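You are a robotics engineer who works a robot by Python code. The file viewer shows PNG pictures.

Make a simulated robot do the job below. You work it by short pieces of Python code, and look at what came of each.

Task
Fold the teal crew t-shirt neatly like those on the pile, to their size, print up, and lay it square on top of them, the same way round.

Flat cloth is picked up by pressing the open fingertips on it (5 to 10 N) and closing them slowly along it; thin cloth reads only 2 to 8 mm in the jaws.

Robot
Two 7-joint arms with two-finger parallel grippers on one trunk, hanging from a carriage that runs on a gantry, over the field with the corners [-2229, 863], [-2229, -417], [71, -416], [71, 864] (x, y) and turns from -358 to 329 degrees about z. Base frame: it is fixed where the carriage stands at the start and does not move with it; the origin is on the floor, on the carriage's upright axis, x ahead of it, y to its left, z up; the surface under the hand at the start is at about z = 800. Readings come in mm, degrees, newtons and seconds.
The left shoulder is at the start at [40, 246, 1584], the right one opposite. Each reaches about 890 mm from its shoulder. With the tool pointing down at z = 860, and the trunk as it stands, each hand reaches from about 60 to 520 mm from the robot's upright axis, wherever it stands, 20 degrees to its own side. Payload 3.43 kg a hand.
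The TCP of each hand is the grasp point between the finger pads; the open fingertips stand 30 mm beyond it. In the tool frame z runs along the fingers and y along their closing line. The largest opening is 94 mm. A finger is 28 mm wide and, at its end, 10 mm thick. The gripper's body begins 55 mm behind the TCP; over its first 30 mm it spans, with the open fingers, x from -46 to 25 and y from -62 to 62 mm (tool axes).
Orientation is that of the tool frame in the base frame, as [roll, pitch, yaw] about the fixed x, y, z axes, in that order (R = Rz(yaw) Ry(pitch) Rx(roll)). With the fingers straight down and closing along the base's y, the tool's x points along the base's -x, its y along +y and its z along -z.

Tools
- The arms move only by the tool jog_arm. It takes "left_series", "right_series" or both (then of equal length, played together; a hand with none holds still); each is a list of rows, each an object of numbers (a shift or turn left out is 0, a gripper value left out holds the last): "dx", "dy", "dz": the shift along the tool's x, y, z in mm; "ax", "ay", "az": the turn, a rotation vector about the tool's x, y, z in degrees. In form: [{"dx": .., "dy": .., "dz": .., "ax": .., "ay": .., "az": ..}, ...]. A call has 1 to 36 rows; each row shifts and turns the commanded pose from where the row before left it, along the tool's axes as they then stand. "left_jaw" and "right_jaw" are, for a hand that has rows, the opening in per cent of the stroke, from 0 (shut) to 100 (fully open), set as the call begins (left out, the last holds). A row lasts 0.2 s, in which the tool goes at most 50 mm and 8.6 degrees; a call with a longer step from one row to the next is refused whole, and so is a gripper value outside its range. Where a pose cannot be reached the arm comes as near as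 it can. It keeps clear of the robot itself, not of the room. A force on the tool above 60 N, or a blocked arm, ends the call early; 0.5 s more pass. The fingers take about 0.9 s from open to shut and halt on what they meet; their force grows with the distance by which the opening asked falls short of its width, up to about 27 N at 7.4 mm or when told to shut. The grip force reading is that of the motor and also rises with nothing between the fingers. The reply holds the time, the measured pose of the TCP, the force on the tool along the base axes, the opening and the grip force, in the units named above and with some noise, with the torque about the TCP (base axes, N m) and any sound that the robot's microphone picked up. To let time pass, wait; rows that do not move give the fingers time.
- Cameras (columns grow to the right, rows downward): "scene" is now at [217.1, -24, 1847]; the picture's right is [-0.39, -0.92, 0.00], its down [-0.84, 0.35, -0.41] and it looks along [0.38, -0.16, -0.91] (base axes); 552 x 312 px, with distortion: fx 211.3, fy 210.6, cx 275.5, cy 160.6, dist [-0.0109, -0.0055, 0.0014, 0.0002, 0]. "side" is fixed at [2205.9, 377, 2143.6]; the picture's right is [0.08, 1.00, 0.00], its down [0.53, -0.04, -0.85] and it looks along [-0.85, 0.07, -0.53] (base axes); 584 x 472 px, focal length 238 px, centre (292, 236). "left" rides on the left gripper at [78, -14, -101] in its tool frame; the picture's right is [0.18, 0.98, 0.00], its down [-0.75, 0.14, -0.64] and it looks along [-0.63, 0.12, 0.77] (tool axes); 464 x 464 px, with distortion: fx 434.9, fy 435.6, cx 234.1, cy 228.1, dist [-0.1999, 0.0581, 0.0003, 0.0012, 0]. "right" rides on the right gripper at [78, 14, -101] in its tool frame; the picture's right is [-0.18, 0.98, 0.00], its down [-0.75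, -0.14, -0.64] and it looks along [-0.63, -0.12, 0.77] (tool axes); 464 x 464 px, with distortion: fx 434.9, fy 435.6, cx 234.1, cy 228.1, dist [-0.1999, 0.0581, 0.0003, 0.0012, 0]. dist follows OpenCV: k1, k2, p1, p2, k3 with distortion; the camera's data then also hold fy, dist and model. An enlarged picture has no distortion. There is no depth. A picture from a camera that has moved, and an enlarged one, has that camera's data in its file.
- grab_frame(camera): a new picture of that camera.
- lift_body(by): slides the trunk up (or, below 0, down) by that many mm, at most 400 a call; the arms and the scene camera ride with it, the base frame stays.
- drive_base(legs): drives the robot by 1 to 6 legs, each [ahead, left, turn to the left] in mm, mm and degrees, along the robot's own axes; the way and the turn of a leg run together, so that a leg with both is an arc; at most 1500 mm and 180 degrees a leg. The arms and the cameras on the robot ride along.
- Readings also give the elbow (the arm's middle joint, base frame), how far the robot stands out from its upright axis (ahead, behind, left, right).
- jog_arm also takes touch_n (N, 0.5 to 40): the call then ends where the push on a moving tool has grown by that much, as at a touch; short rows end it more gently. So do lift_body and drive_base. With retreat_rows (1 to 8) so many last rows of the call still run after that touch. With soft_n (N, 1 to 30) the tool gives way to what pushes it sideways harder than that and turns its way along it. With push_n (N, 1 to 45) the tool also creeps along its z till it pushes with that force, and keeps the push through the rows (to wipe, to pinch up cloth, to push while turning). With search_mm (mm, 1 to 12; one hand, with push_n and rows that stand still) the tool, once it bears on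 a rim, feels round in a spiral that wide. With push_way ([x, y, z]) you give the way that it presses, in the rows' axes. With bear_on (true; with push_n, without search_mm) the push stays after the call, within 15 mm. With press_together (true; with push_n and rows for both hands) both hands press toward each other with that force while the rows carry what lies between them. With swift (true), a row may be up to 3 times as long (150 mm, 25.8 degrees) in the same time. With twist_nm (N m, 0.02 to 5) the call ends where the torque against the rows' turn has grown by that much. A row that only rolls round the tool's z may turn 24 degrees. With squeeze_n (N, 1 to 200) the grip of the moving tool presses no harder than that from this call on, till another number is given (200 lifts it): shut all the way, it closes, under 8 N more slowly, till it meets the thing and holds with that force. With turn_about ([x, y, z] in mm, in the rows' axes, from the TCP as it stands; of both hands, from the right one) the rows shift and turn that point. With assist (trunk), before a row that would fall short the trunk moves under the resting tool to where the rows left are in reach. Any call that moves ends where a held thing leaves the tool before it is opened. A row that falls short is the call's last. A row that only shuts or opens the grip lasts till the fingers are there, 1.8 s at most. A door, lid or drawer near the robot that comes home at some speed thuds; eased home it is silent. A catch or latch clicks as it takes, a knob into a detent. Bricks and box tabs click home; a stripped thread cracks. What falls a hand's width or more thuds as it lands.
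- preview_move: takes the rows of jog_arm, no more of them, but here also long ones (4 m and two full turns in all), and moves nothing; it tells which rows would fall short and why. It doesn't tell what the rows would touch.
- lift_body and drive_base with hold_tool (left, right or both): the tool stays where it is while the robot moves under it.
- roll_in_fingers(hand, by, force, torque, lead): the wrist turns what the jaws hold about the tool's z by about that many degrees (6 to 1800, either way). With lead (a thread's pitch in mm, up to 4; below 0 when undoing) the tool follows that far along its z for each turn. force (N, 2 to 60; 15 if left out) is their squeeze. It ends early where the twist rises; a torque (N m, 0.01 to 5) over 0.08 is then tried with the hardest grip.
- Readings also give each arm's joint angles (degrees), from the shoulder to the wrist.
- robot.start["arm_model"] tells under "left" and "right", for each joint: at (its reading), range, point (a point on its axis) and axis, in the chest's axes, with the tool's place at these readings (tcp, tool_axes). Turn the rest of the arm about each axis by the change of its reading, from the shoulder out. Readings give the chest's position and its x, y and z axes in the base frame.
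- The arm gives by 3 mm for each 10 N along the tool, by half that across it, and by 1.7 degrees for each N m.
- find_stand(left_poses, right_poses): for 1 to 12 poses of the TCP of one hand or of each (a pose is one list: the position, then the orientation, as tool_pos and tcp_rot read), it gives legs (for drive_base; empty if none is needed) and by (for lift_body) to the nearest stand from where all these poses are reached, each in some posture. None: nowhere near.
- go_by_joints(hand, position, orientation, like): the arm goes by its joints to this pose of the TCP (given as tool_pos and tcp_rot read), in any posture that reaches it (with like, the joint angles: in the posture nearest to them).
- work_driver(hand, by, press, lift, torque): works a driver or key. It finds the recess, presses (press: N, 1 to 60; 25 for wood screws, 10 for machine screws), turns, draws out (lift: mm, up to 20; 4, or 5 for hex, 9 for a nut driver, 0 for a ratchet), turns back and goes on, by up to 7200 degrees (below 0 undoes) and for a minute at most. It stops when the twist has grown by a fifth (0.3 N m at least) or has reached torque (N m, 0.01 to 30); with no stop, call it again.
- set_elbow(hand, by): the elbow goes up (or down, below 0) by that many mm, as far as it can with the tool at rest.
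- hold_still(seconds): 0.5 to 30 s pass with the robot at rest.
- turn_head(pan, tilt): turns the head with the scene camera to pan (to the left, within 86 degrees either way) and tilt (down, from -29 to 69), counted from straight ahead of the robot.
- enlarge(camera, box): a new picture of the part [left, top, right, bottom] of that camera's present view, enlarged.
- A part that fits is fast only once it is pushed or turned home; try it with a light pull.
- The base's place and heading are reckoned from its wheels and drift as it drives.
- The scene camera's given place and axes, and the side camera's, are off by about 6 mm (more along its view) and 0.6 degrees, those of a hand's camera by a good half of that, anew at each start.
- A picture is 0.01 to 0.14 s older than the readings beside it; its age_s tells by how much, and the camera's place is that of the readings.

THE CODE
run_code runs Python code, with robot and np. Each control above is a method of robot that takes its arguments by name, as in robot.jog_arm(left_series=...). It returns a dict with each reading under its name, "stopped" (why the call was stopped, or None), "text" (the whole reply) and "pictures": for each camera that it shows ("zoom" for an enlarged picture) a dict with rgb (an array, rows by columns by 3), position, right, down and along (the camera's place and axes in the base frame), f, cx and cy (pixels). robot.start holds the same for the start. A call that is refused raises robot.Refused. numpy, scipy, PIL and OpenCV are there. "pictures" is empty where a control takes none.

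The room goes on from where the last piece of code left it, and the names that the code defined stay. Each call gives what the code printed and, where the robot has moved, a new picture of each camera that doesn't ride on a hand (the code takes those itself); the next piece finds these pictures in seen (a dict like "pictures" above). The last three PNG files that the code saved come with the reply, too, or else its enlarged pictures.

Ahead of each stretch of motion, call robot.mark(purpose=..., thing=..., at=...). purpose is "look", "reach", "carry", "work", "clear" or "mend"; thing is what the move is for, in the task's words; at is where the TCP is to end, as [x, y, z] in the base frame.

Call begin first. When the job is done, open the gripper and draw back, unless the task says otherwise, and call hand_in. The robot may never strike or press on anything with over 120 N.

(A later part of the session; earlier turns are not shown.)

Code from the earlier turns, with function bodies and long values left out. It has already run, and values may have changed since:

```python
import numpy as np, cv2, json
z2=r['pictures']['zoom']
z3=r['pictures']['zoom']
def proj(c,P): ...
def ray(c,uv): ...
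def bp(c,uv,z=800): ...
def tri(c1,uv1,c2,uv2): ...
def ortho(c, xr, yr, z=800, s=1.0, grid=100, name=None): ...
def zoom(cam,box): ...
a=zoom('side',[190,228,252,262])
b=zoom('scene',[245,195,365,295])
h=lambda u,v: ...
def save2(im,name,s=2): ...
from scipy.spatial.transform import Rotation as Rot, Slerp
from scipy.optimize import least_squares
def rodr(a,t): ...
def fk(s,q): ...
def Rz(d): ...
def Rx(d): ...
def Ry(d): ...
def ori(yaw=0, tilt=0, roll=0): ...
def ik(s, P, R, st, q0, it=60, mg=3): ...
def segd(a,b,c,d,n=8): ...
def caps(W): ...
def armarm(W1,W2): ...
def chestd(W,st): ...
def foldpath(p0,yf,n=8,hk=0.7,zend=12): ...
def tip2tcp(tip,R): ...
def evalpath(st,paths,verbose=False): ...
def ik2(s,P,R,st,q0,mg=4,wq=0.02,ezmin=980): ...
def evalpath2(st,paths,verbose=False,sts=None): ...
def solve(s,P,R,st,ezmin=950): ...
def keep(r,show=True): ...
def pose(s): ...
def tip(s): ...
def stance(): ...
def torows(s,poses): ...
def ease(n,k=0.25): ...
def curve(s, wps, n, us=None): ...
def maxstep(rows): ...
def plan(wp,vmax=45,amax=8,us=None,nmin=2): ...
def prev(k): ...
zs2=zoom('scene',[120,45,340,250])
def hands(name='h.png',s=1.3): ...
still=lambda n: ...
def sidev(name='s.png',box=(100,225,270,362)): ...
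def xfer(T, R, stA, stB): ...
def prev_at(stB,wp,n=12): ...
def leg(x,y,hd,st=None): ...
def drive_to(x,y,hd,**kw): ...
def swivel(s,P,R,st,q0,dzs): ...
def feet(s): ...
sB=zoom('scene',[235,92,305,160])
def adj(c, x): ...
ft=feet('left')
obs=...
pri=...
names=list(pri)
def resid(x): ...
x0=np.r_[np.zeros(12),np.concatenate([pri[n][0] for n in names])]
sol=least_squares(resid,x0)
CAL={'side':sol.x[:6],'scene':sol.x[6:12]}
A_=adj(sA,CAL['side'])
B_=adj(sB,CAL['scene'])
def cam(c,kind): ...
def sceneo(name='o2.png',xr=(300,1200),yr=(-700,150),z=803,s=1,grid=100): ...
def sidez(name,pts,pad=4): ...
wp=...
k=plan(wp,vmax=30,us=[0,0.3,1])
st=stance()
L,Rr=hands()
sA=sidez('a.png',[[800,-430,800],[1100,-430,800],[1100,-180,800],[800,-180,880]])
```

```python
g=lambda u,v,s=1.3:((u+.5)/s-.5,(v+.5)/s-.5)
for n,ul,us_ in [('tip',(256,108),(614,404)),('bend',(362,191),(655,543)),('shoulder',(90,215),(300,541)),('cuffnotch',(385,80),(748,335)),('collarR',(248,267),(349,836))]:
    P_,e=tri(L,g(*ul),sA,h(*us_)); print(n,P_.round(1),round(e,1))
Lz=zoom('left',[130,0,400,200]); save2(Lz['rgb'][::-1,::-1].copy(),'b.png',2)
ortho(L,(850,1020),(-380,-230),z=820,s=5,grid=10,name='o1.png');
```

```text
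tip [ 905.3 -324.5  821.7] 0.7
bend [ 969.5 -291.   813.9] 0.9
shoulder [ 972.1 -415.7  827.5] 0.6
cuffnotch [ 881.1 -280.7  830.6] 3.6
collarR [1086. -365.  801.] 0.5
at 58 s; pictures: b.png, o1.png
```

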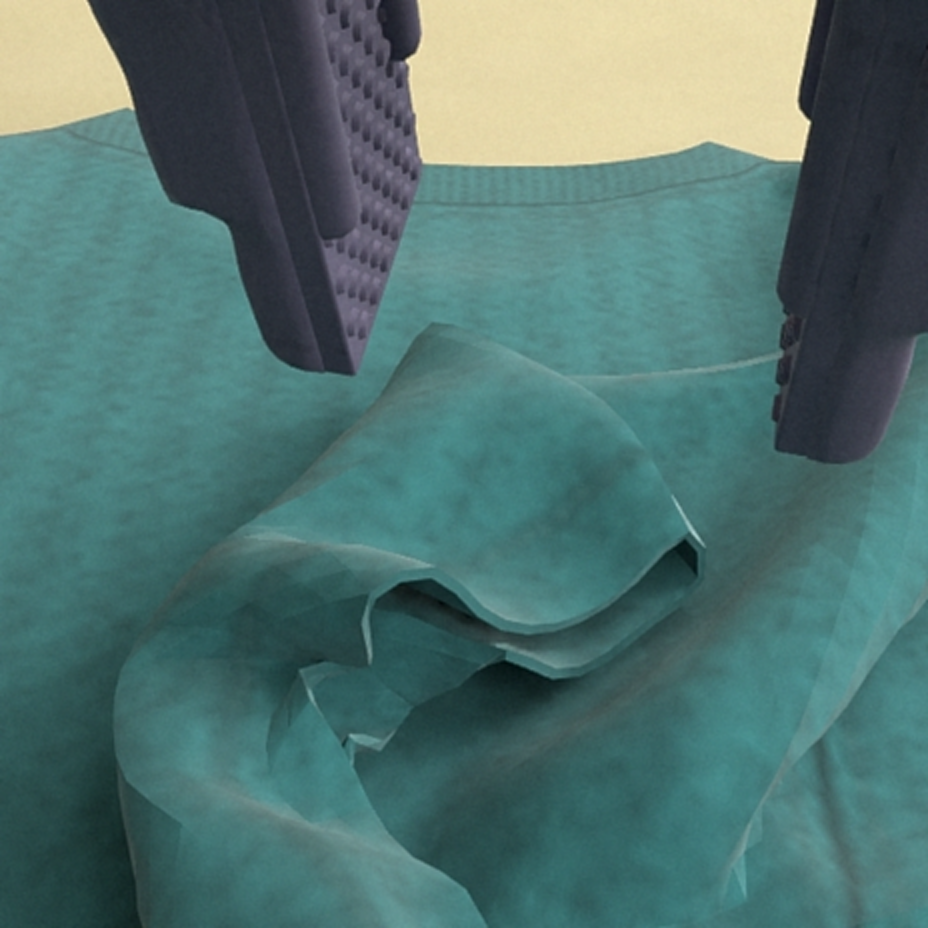

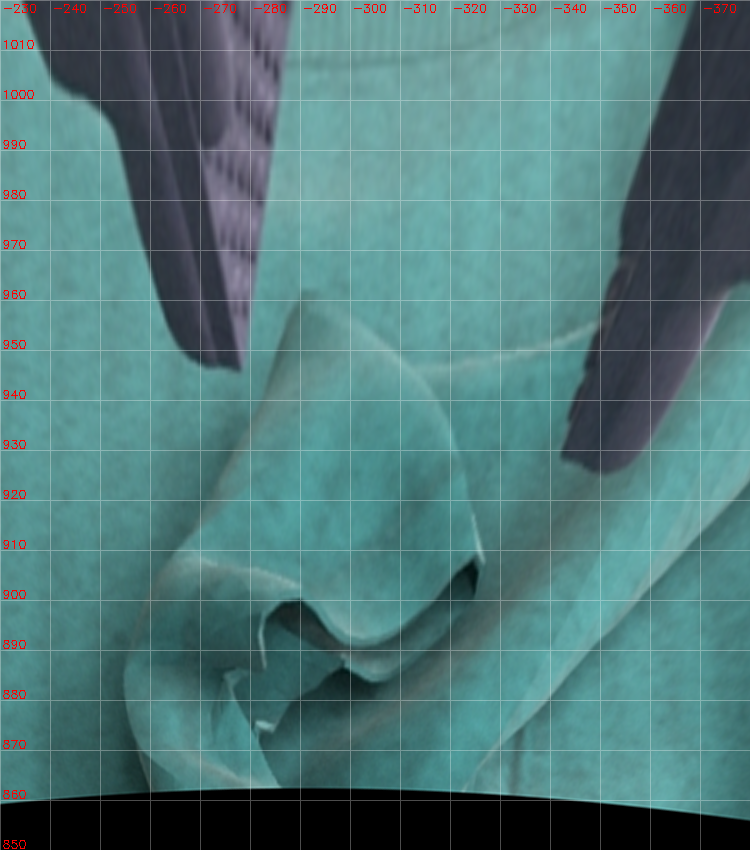

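```python
Rs=ori(-2,32)
k=plan({'left':[([915,-309,840],Rs),([919,-310,818.5],Rs)]},vmax=18); prev(k)
r=keep(robot.jog_arm(**k,left_jaw=39)); print(feet('left'))
def lz(s='left',name='b.png',box=(90,20,390,260),sc=2):
    z=zoom(s,box); save2(z['rgb'][::-1,::-1].copy(),name,sc); return z
lz()
sA=sidez('a.png',[[830,-400,800],[1050,-400,800],[1050,-220,800],[830,-220,880]])
```

```text
rows 5 every row is in reach
stopped: None t 59.5 base [64.0, -291.9, -30.0] chest [64.8, -294.5, 1302.8]
  left tip [ 918.4 -311.1  819.1] rot [-179.8, 31.8, 178.0] F [0.9, -0.2, -0.4] w 37.1 g 0.0 q [ 46.  17. -18.  36. -12. -51.  46.] el [490.0, -151.0, 1099.0]
  right tip [ 449.7 -432.3  889.9] rot [179.9, 9.8, -179.9] F [0.7, -0.3, 0.3] w 37.2 g 0.1 q [  11.   -7.  -42.  103.   -1. -106.   14.] el [83.0, -514.0, 980.0]
[array([ 905.8, -329.2,  811.8]), array([ 929.6, -330. ,  826.5]), array([ 907.2, -292.1,  811.7]), array([ 931. , -292.9,  826.4])]
at 59 s; pictures: scene, side, b.png, a.png
```

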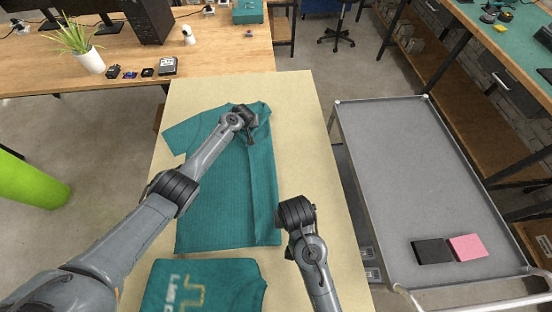

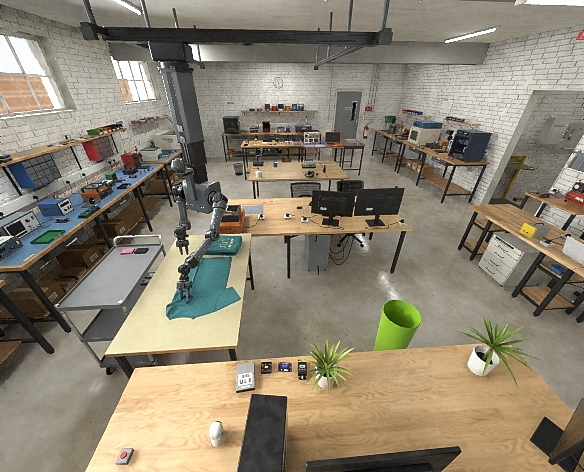

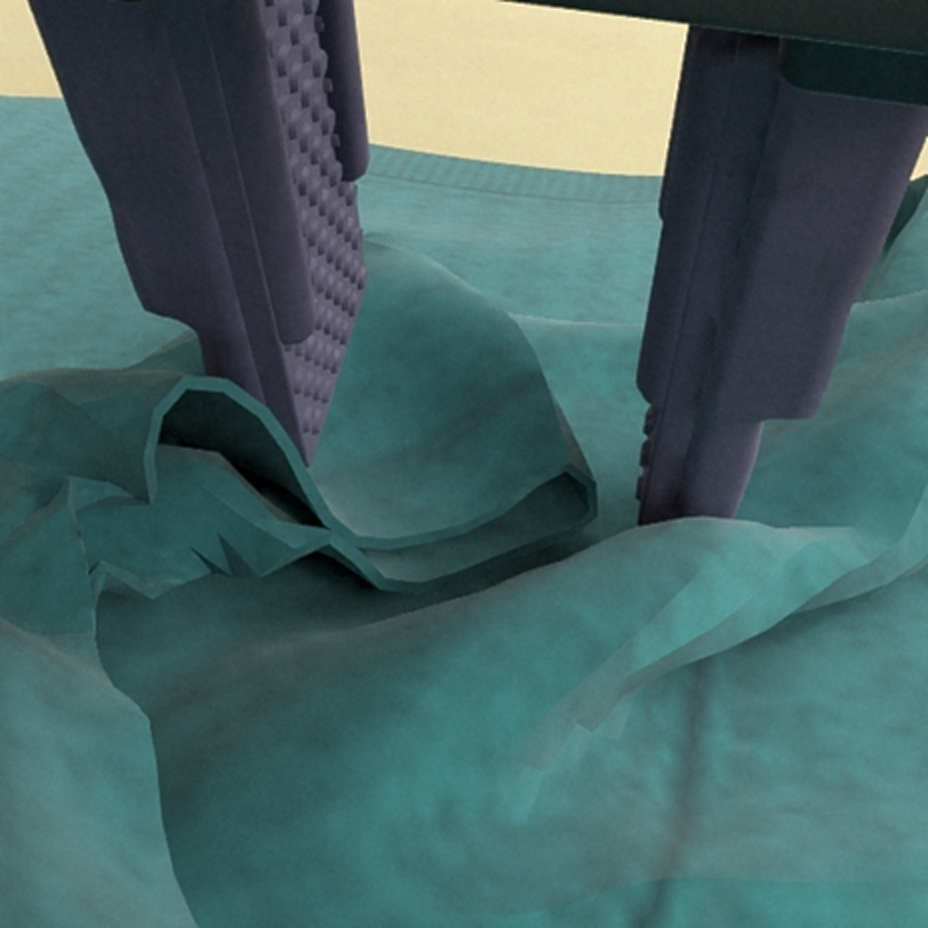

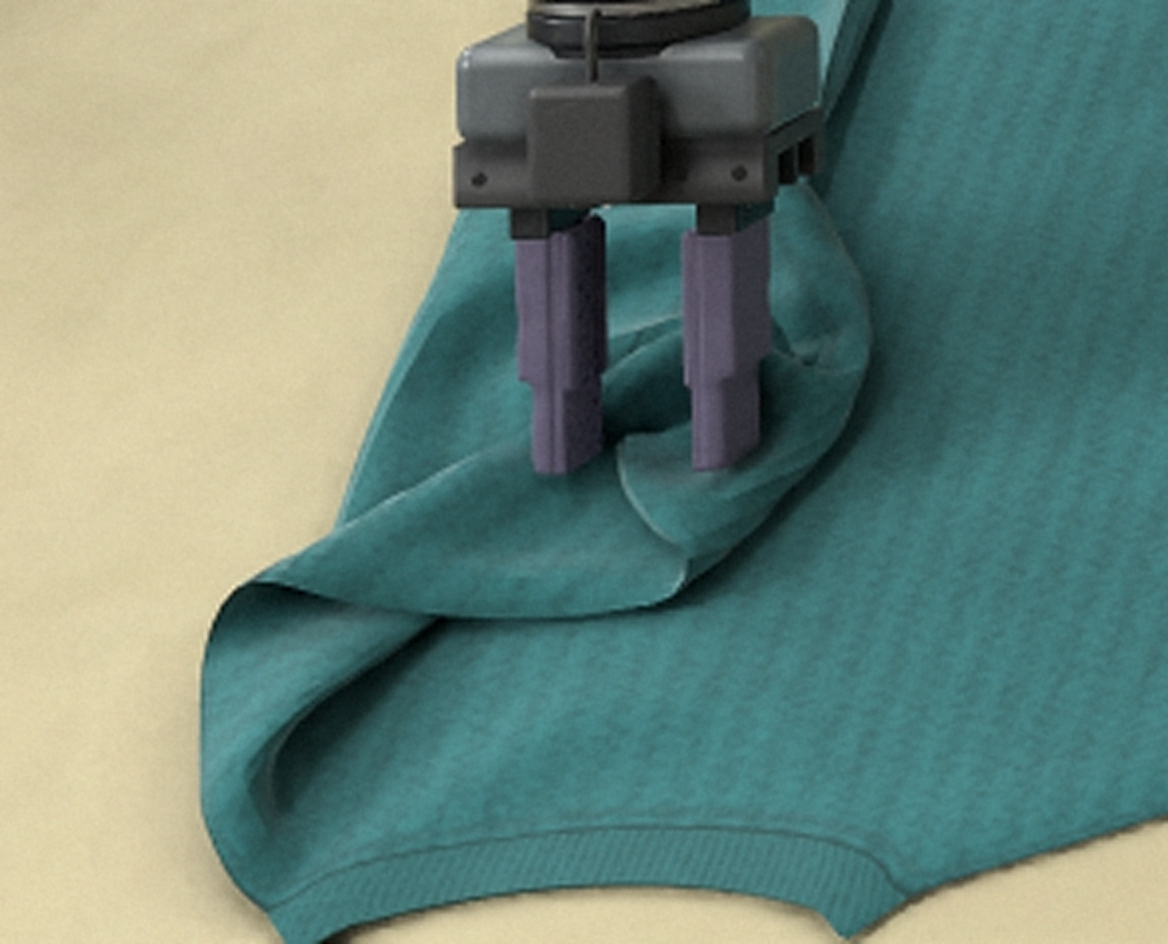

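```python
n=9
r=keep(robot.jog_arm(left_series=[{'dy':10/n}]*n,left_jaw=0,squeeze_n=7)); print(feet('left'))
lz()
sA=sidez('a.png',[[830,-400,800],[1050,-400,800],[1050,-220,800],[830,-220,880]])
```

```text
stopped: None t 61.7 base [64.0, -291.9, -30.0] chest [64.9, -294.4, 1302.8]
  left tip [ 919.7 -300.7  818.8] rot [-179.8, 31.9, 178.0] F [0.3, -0.5, 0.6] w 6.8 g 0.3 q [ 45.  18. -17.  38. -12. -51.  46.] el [489.0, -143.0, 1096.0]
  right tip [ 449.8 -432.2  889.9] rot [179.9, 9.8, -179.9] F [0.7, -0.4, 0.3] w 37.2 g 0.0 q [  11.   -7.  -42.  103.   -1. -106.   14.] el [83.0, -514.0, 980.0]
[array([ 907.7, -303.6,  811.4]), array([ 931.5, -304.5,  826.2]), array([ 908. , -296.8,  811.4]), array([ 931.7, -297.7,  826.2])]
at 63 s; pictures: scene, side, b.png, a.png
```

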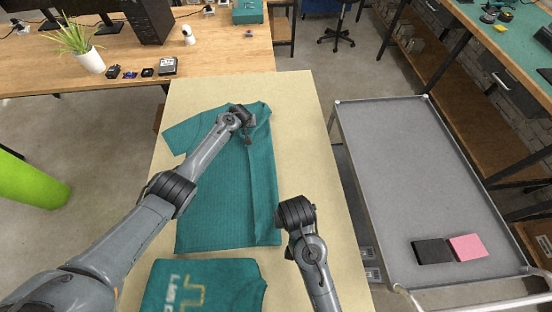

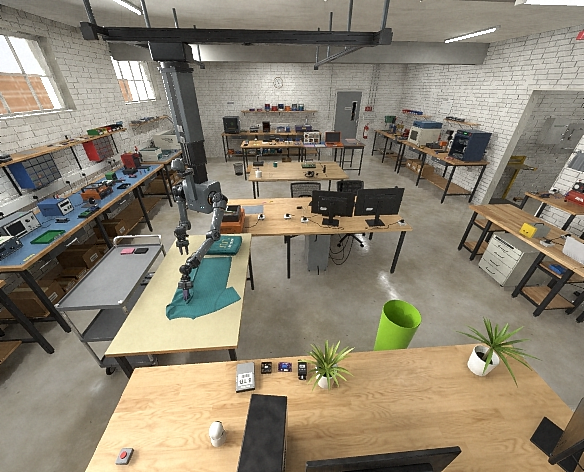

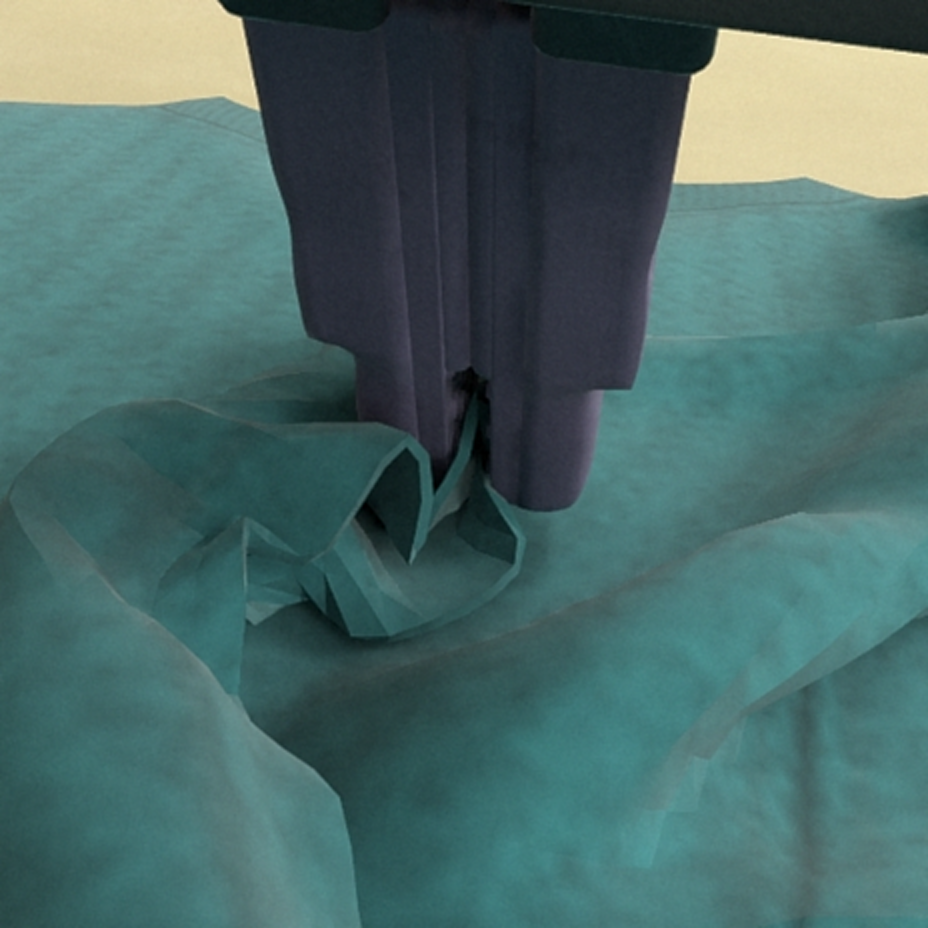

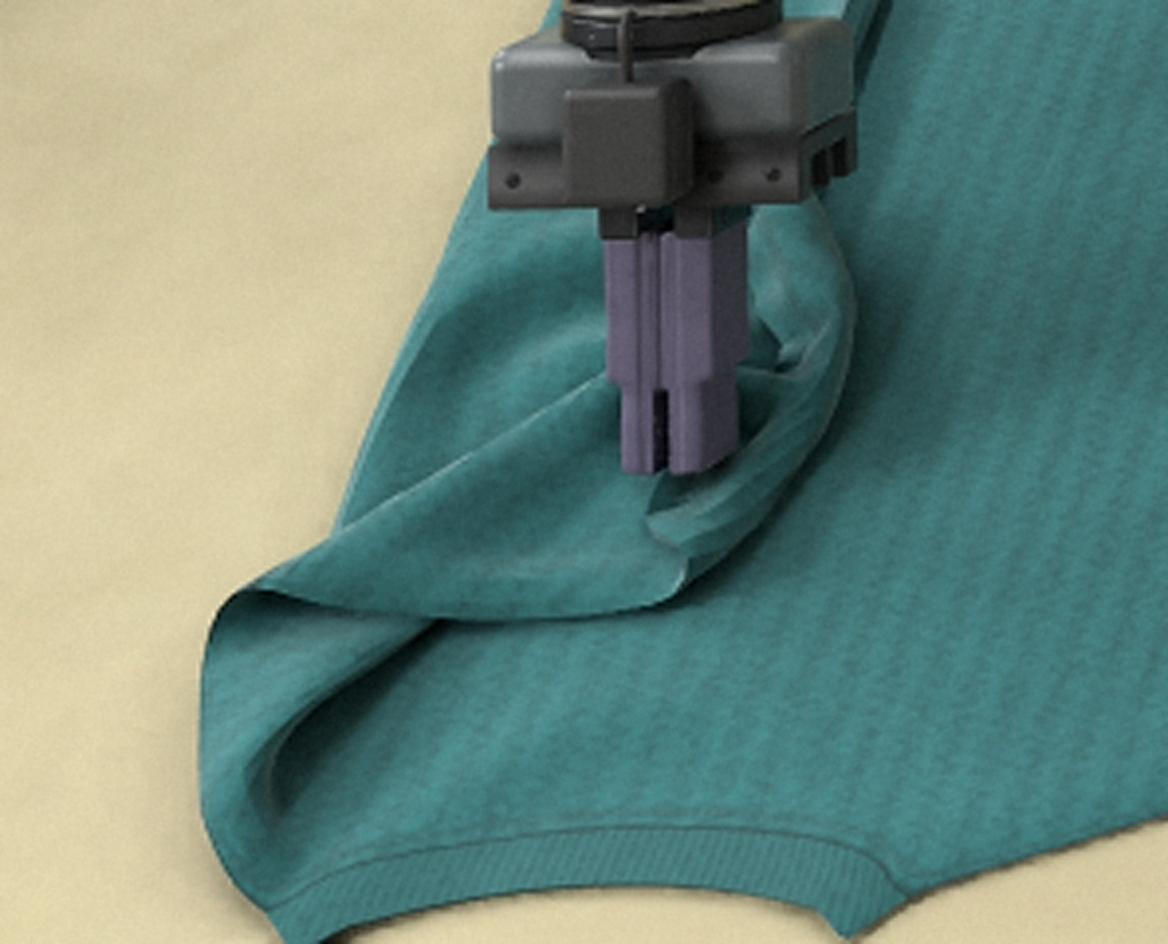

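```python
robot.mark(purpose='mend',thing='teal crew t-shirt (pull right sleeve straight)',at=[905,-175,845])
k=plan({'left':[([922,-290,880],ori(-2,32,-5)),([930,-275,975],ori(0,32,-15))]},vmax=22)
k={a:still(2)+b for a,b in k.items()}; prev(k)
r=keep(robot.jog_arm(**k,left_jaw=0,squeeze_n=25))
L=robot.grab_frame(camera='left')['pictures']['left']; save2(L['rgb'][::-1,::-1].copy(),'b.png',1.6)
sA=sidez('a.png',[[400,-450,800],[1100,-450,800],[1100,-130,800],[900,-180,1000]])
zz=sceneo()
```

```text
rows 12 every row is in reach
stopped: None t 65.4 base [64.0, -292.0, -30.0] chest [64.9, -294.4, 1302.8]
  left tip [ 929.2 -275.3  974.9] rot [-162.6, 30.7, -171.1] F [-0.5, -1.7, -1.3] w 2.7 g 27.0 q [ 42.  18.  12.  62. -34. -69.  51.] el [484.0, -125.0, 1086.0]
  right tip [ 449.8 -432.2  889.9] rot [179.9, 9.8, -179.9] F [0.9, -0.9, -0.3] w 37.2 g 0.1 q [  11.   -7.  -42.  103.   -1. -106.   14.] el [83.0, -514.0, 980.0]
at 66 s; pictures: scene, side, b.png, a.png, o2.png
```

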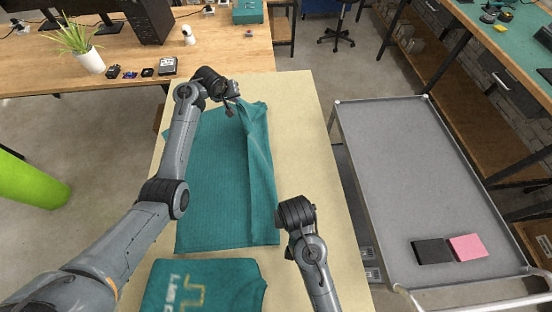

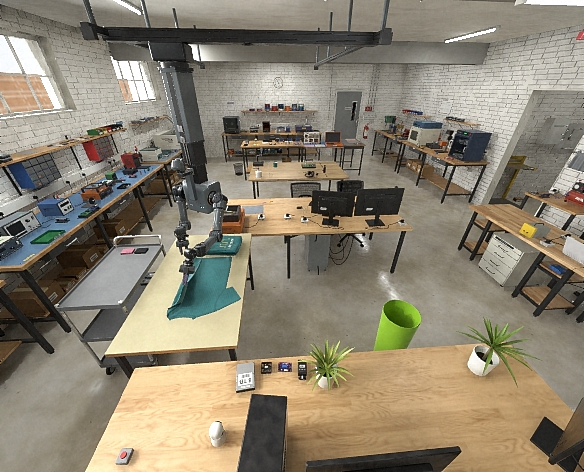

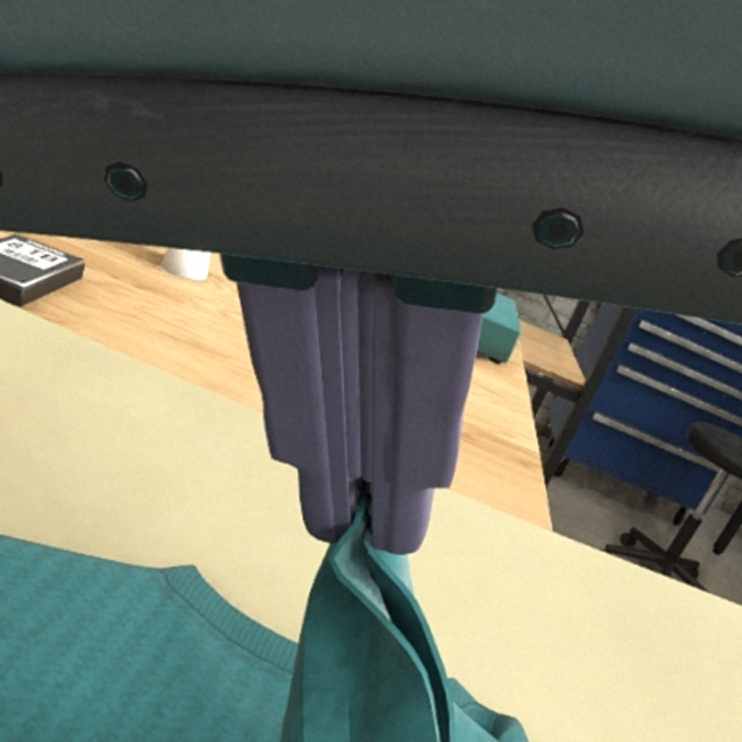

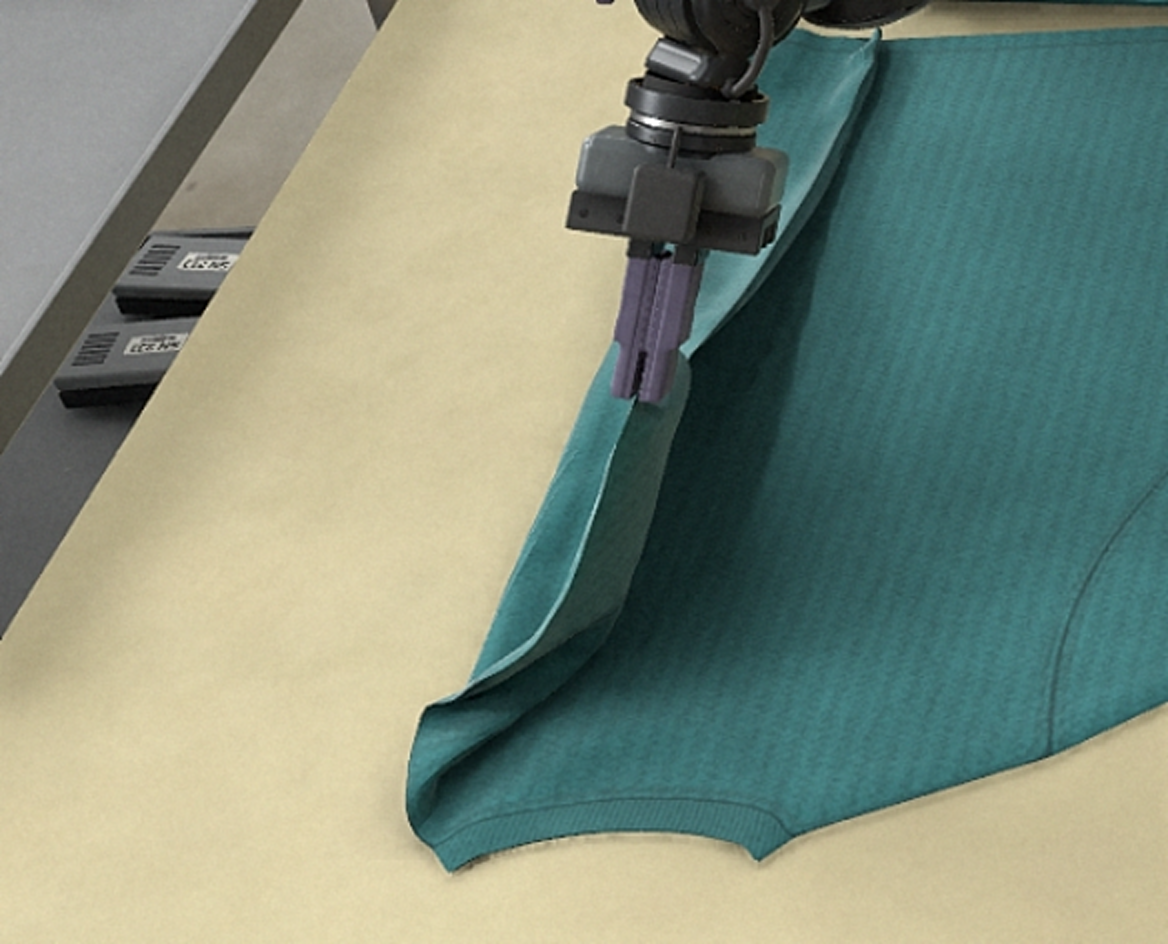

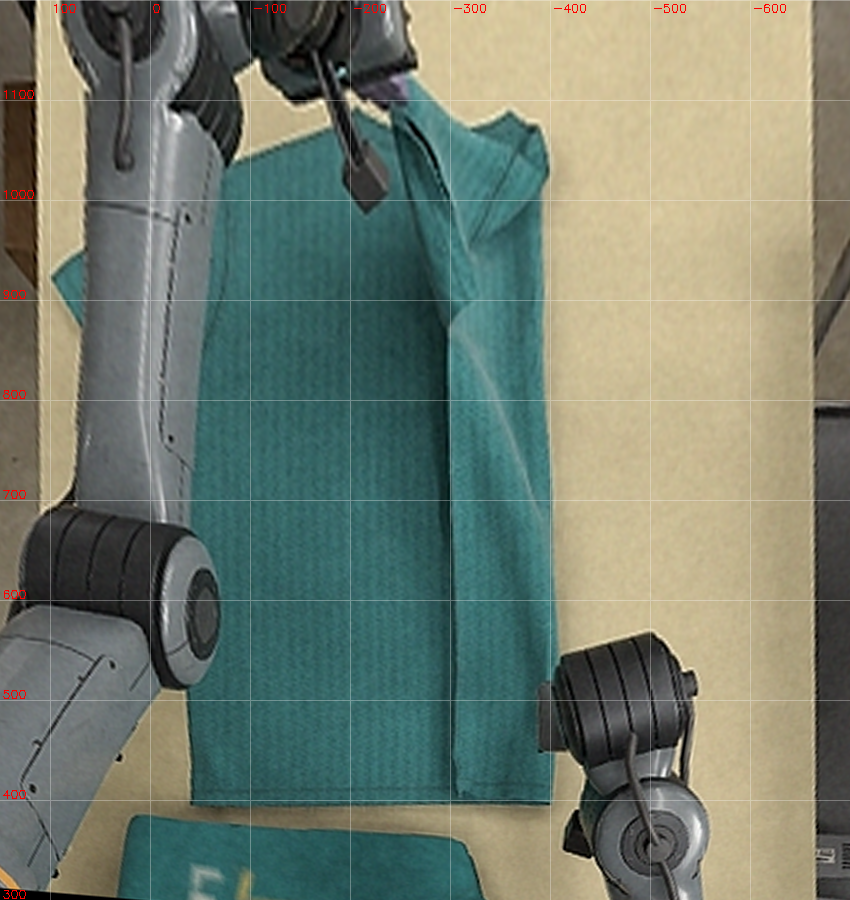

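```python
k=plan({'left':[([930,-350,1015],ori(-5,33,-5)),([928,-445,1018],ori(-10,35,5))]},vmax=25); prev(k)
r=keep(robot.jog_arm(**k))
sA=sidez('a.png',[[400,-480,800],[1100,-480,800],[1100,-130,800],[900,-450,1040]])
zz=sceneo()
```

```text
rows 10 every row is in reach
stopped: None t 68.8 base [64.0, -291.9, -30.0] chest [65.0, -294.5, 1302.8]
  left tip [ 929.  -445.  1018.9] rot [174.1, 34.2, 167.0] F [0.5, -0.8, 0.3] w 2.9 g 27.1 q [ 65.  10. -24.  37. -17. -69.  45.] el [518.0, -221.0, 1185.0]
  right tip [ 449.9 -432.3  889.9] rot [179.9, 9.8, -179.9] F [1.5, 0.1, 0.6] w 37.2 g 0.0 q [  11.   -7.  -42.  103.   -1. -106.   14.] el [83.0, -514.0, 980.0]
at 70 s; pictures: scene, side, a.png, o2.png
```

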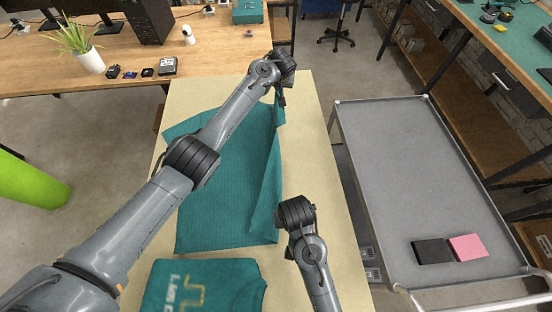

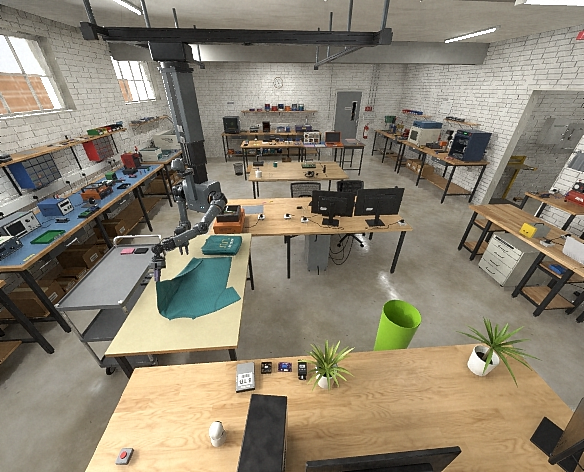

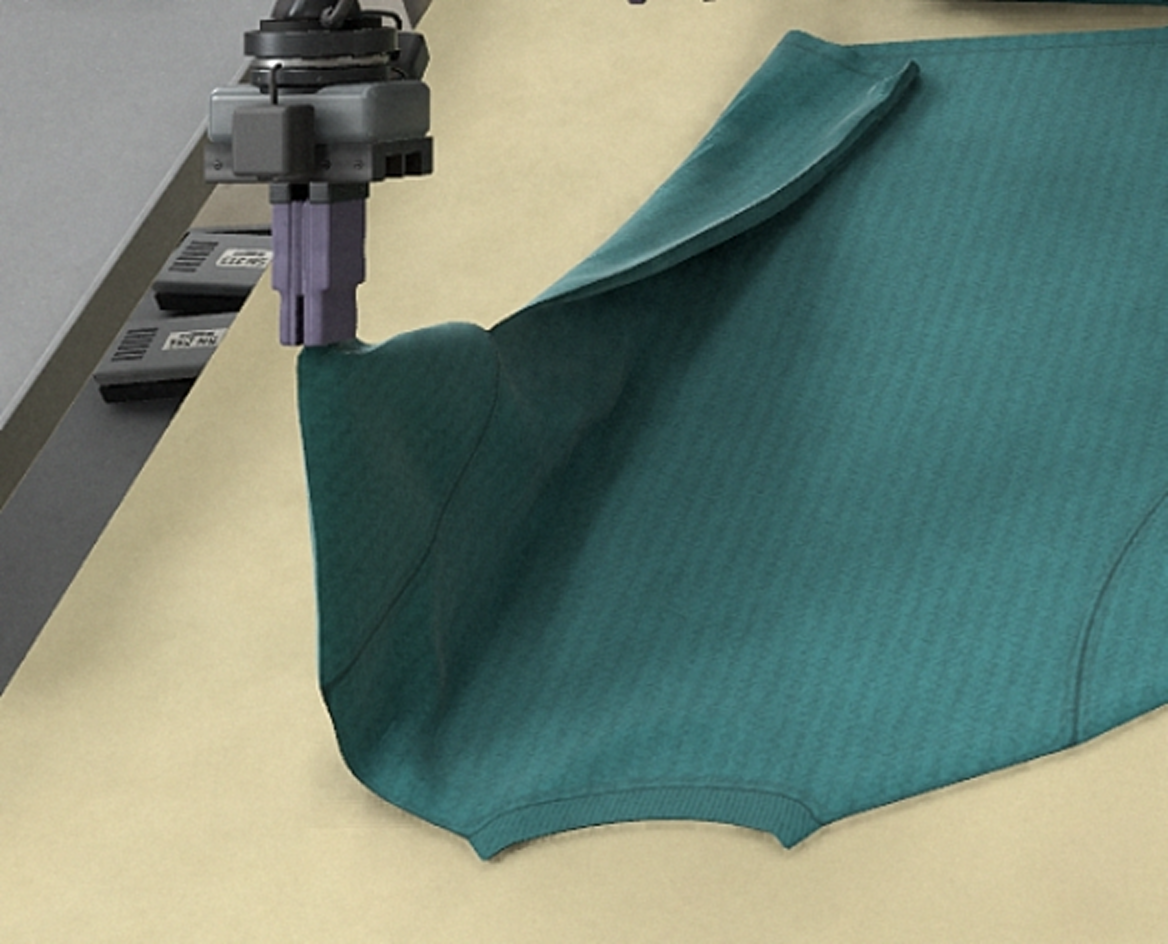

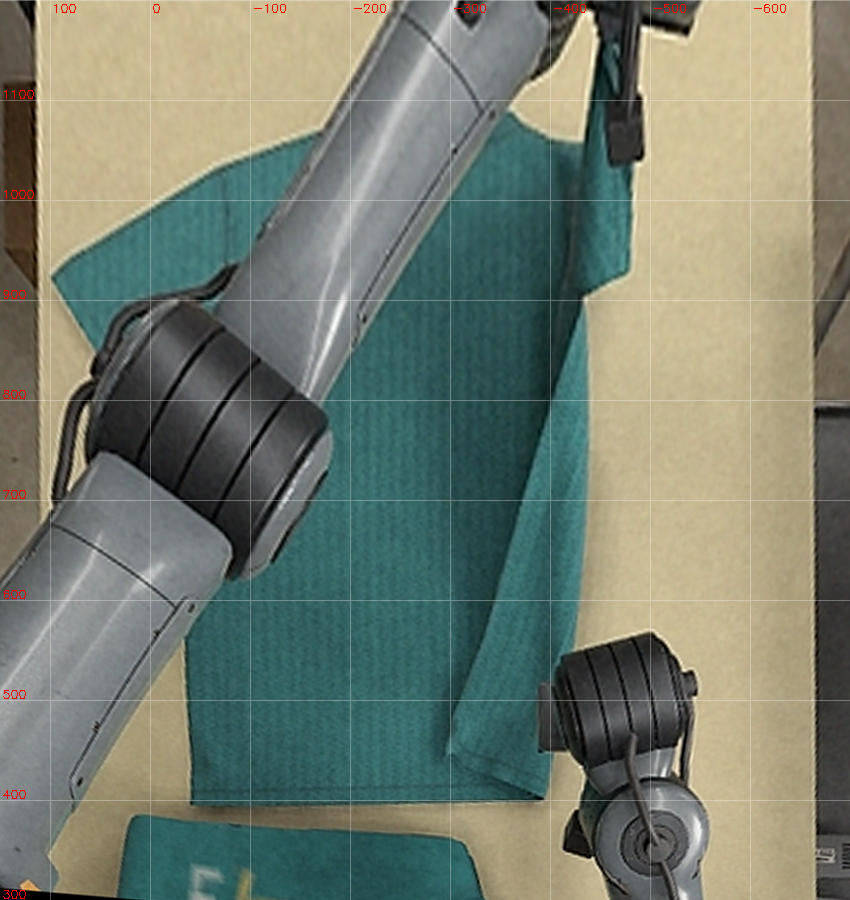

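```python
arc=lambda R,deg,x,yf=-420,sg=1:[x,yf+sg*R*np.cos(np.radians(deg)),806+R*np.sin(np.radians(deg))]
k=plan({'left':[(arc(211,78,931),ori(-5,34,-3)),(arc(209,58,932),ori(-2,33,-12)),(arc(208,38,932),ori(0,32,-20))]},vmax=25); prev(k)
r=keep(robot.jog_arm(**k))
sA=sidez('a.png',[[400,-480,800],[1100,-480,800],[1100,-130,800],[900,-250,1000]])
zz=sceneo()
```

```text
rows 12 every row is in reach
stopped: None t 72.5 base [64.0, -292.0, -30.0] chest [64.8, -294.4, 1303.0]
  left tip [ 932.  -255.8  933.5] rot [-156.7, 30.0, -168.0] F [-0.7, -0.6, 1.0] w 2.7 g 26.9 q [ 39.  19.  16.  58. -37. -60.  51.] el [476.0, -109.0, 1077.0]
  right tip [ 449.7 -432.2  889.9] rot [179.9, 9.8, -179.9] F [0.0, -1.0, -0.2] w 37.2 g 0.1 q [  11.   -7.  -42.  102.   -1. -106.   14.] el [83.0, -514.0, 980.0]
at 73 s; pictures: scene, side, a.png, o2.png
```

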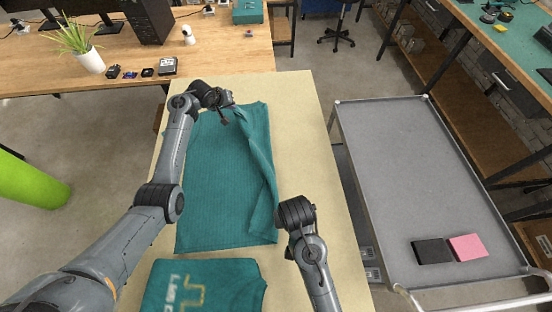

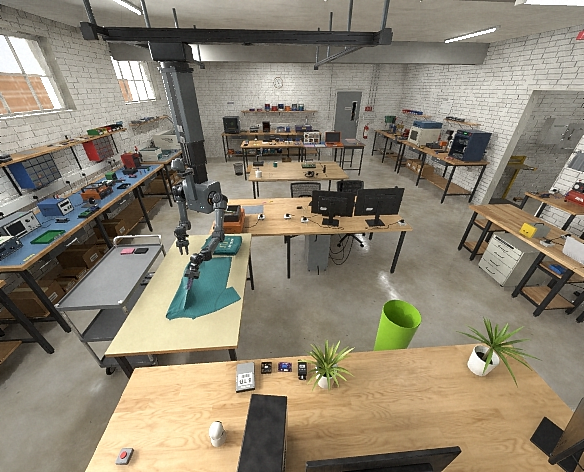

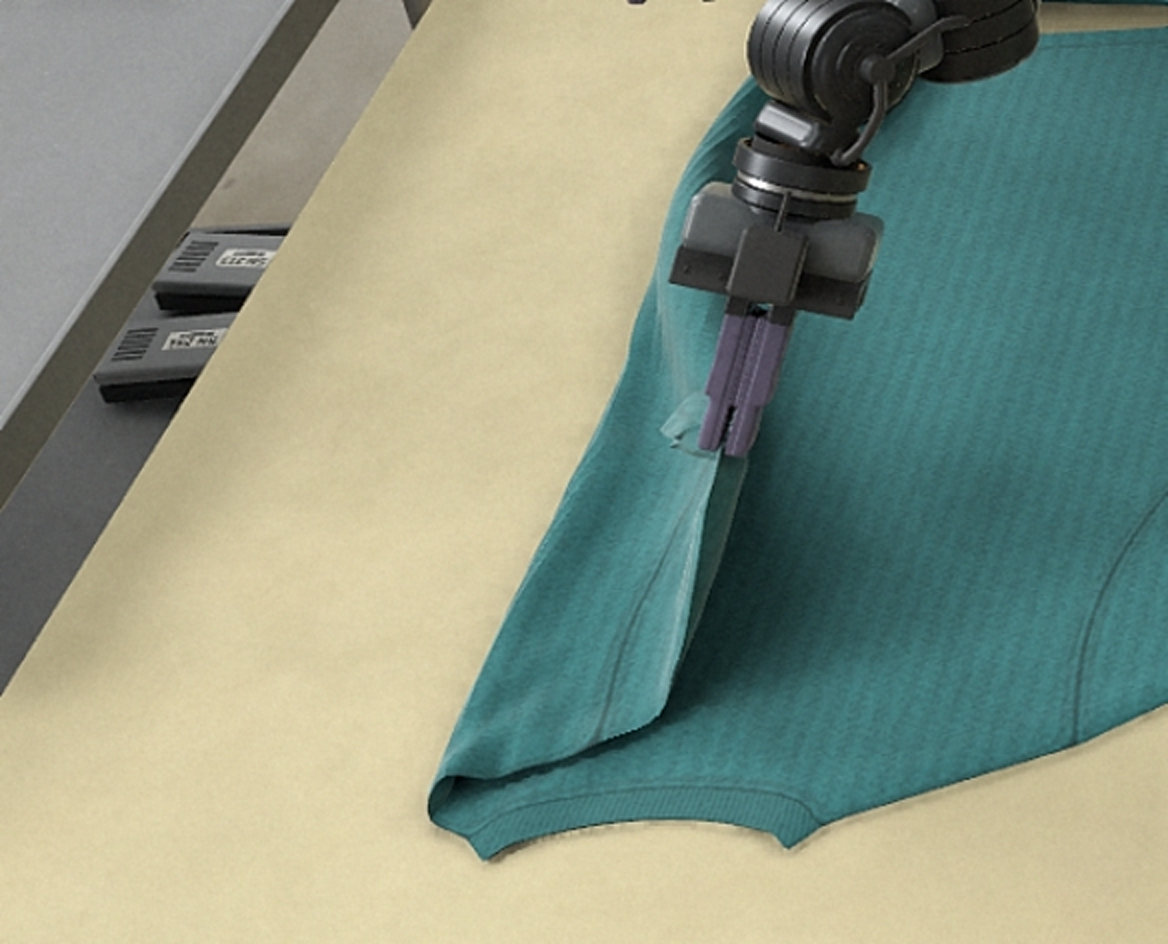

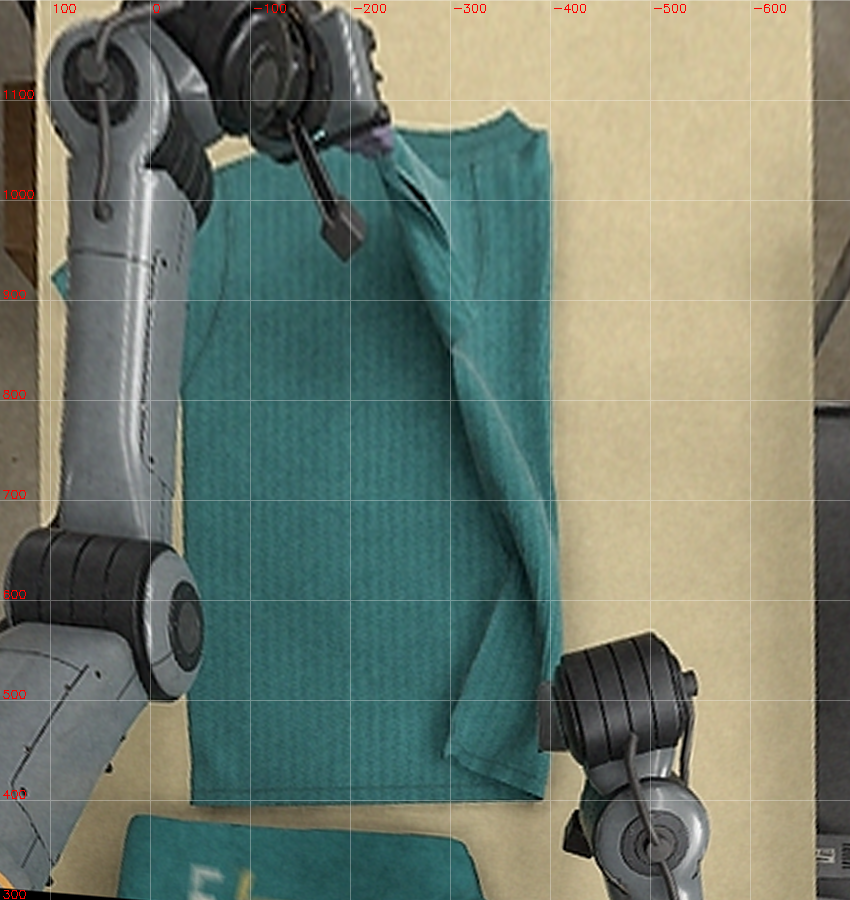

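```python
k1=plan({'left':[([931,-320,978],ori(-2,33,-12)),([929,-390,1008],ori(-6,34,-2)),([926,-458,1012],ori(-10,36,5))]},vmax=30); prev(k1)
r=keep(robot.jog_arm(**k1))
sA=sidez('b.png',[[400,-480,800],[1100,-480,800],[1100,-130,800],[900,-450,1040]])
k=plan({'left':[([928,-412,1002],ori(-7,35,0)),([930,-352,968],ori(-3,33,-8)),([931,-307,926],ori(0,32,-16)),([932,-263,882],ori(0,32,-24)),([932,-235,848],ori(0,32,-30))]},vmax=25); prev(k)
r=keep(robot.jog_arm(**k))
sA=sidez('a.png',[[400,-480,800],[1100,-480,800],[1100,-130,800],[900,-250,900]])
zz=sceneo()
```

```text
rows 10 every row is in reach
stopped: None t 75.2 base [64.0, -291.9, -30.0] chest [64.9, -294.5, 1302.9]
  left tip [ 925.9 -459.1 1011.6] rot [174.0, 34.6, 166.2] F [0.4, 0.0, -1.3] w 2.7 g 26.6 q [ 66.   8. -26.  35. -16. -67.  45.] el [516.0, -230.0, 1189.0]
  right tip [ 449.8 -432.3  889.9] rot [179.9, 9.8, -179.9] F [-0.5, 0.2, -0.6] w 37.2 g 0.0 q [  11.   -7.  -42.  102.   -1. -106.   14.] el [83.0, -514.0, 980.0]
rows 16 every row is in reach
stopped: None t 79.4 base [64.0, -292.0, -30.0] chest [64.8, -294.6, 1303.5]
  left tip [ 931.2 -234.   847.3] rot [-145.7, 27.4, -162.3] F [-0.5, -1.4, -0.3] w 2.7 g 27.6 q [ 38.  22.  19.  42. -38. -40.  48.] el [475.0, -89.0, 1076.0]
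  right tip [ 449.6 -432.3  889.9] rot [179.9, 9.8, -179.9] F [0.6, 1.2, -0.5] w 37.2 g 0.0 q [  11.   -7.  -42.  102.   -1. -106.   14.] el [82.0, -514.0, 980.0]
at 80 s; pictures: scene, side, b.png, a.png, o2.png
```

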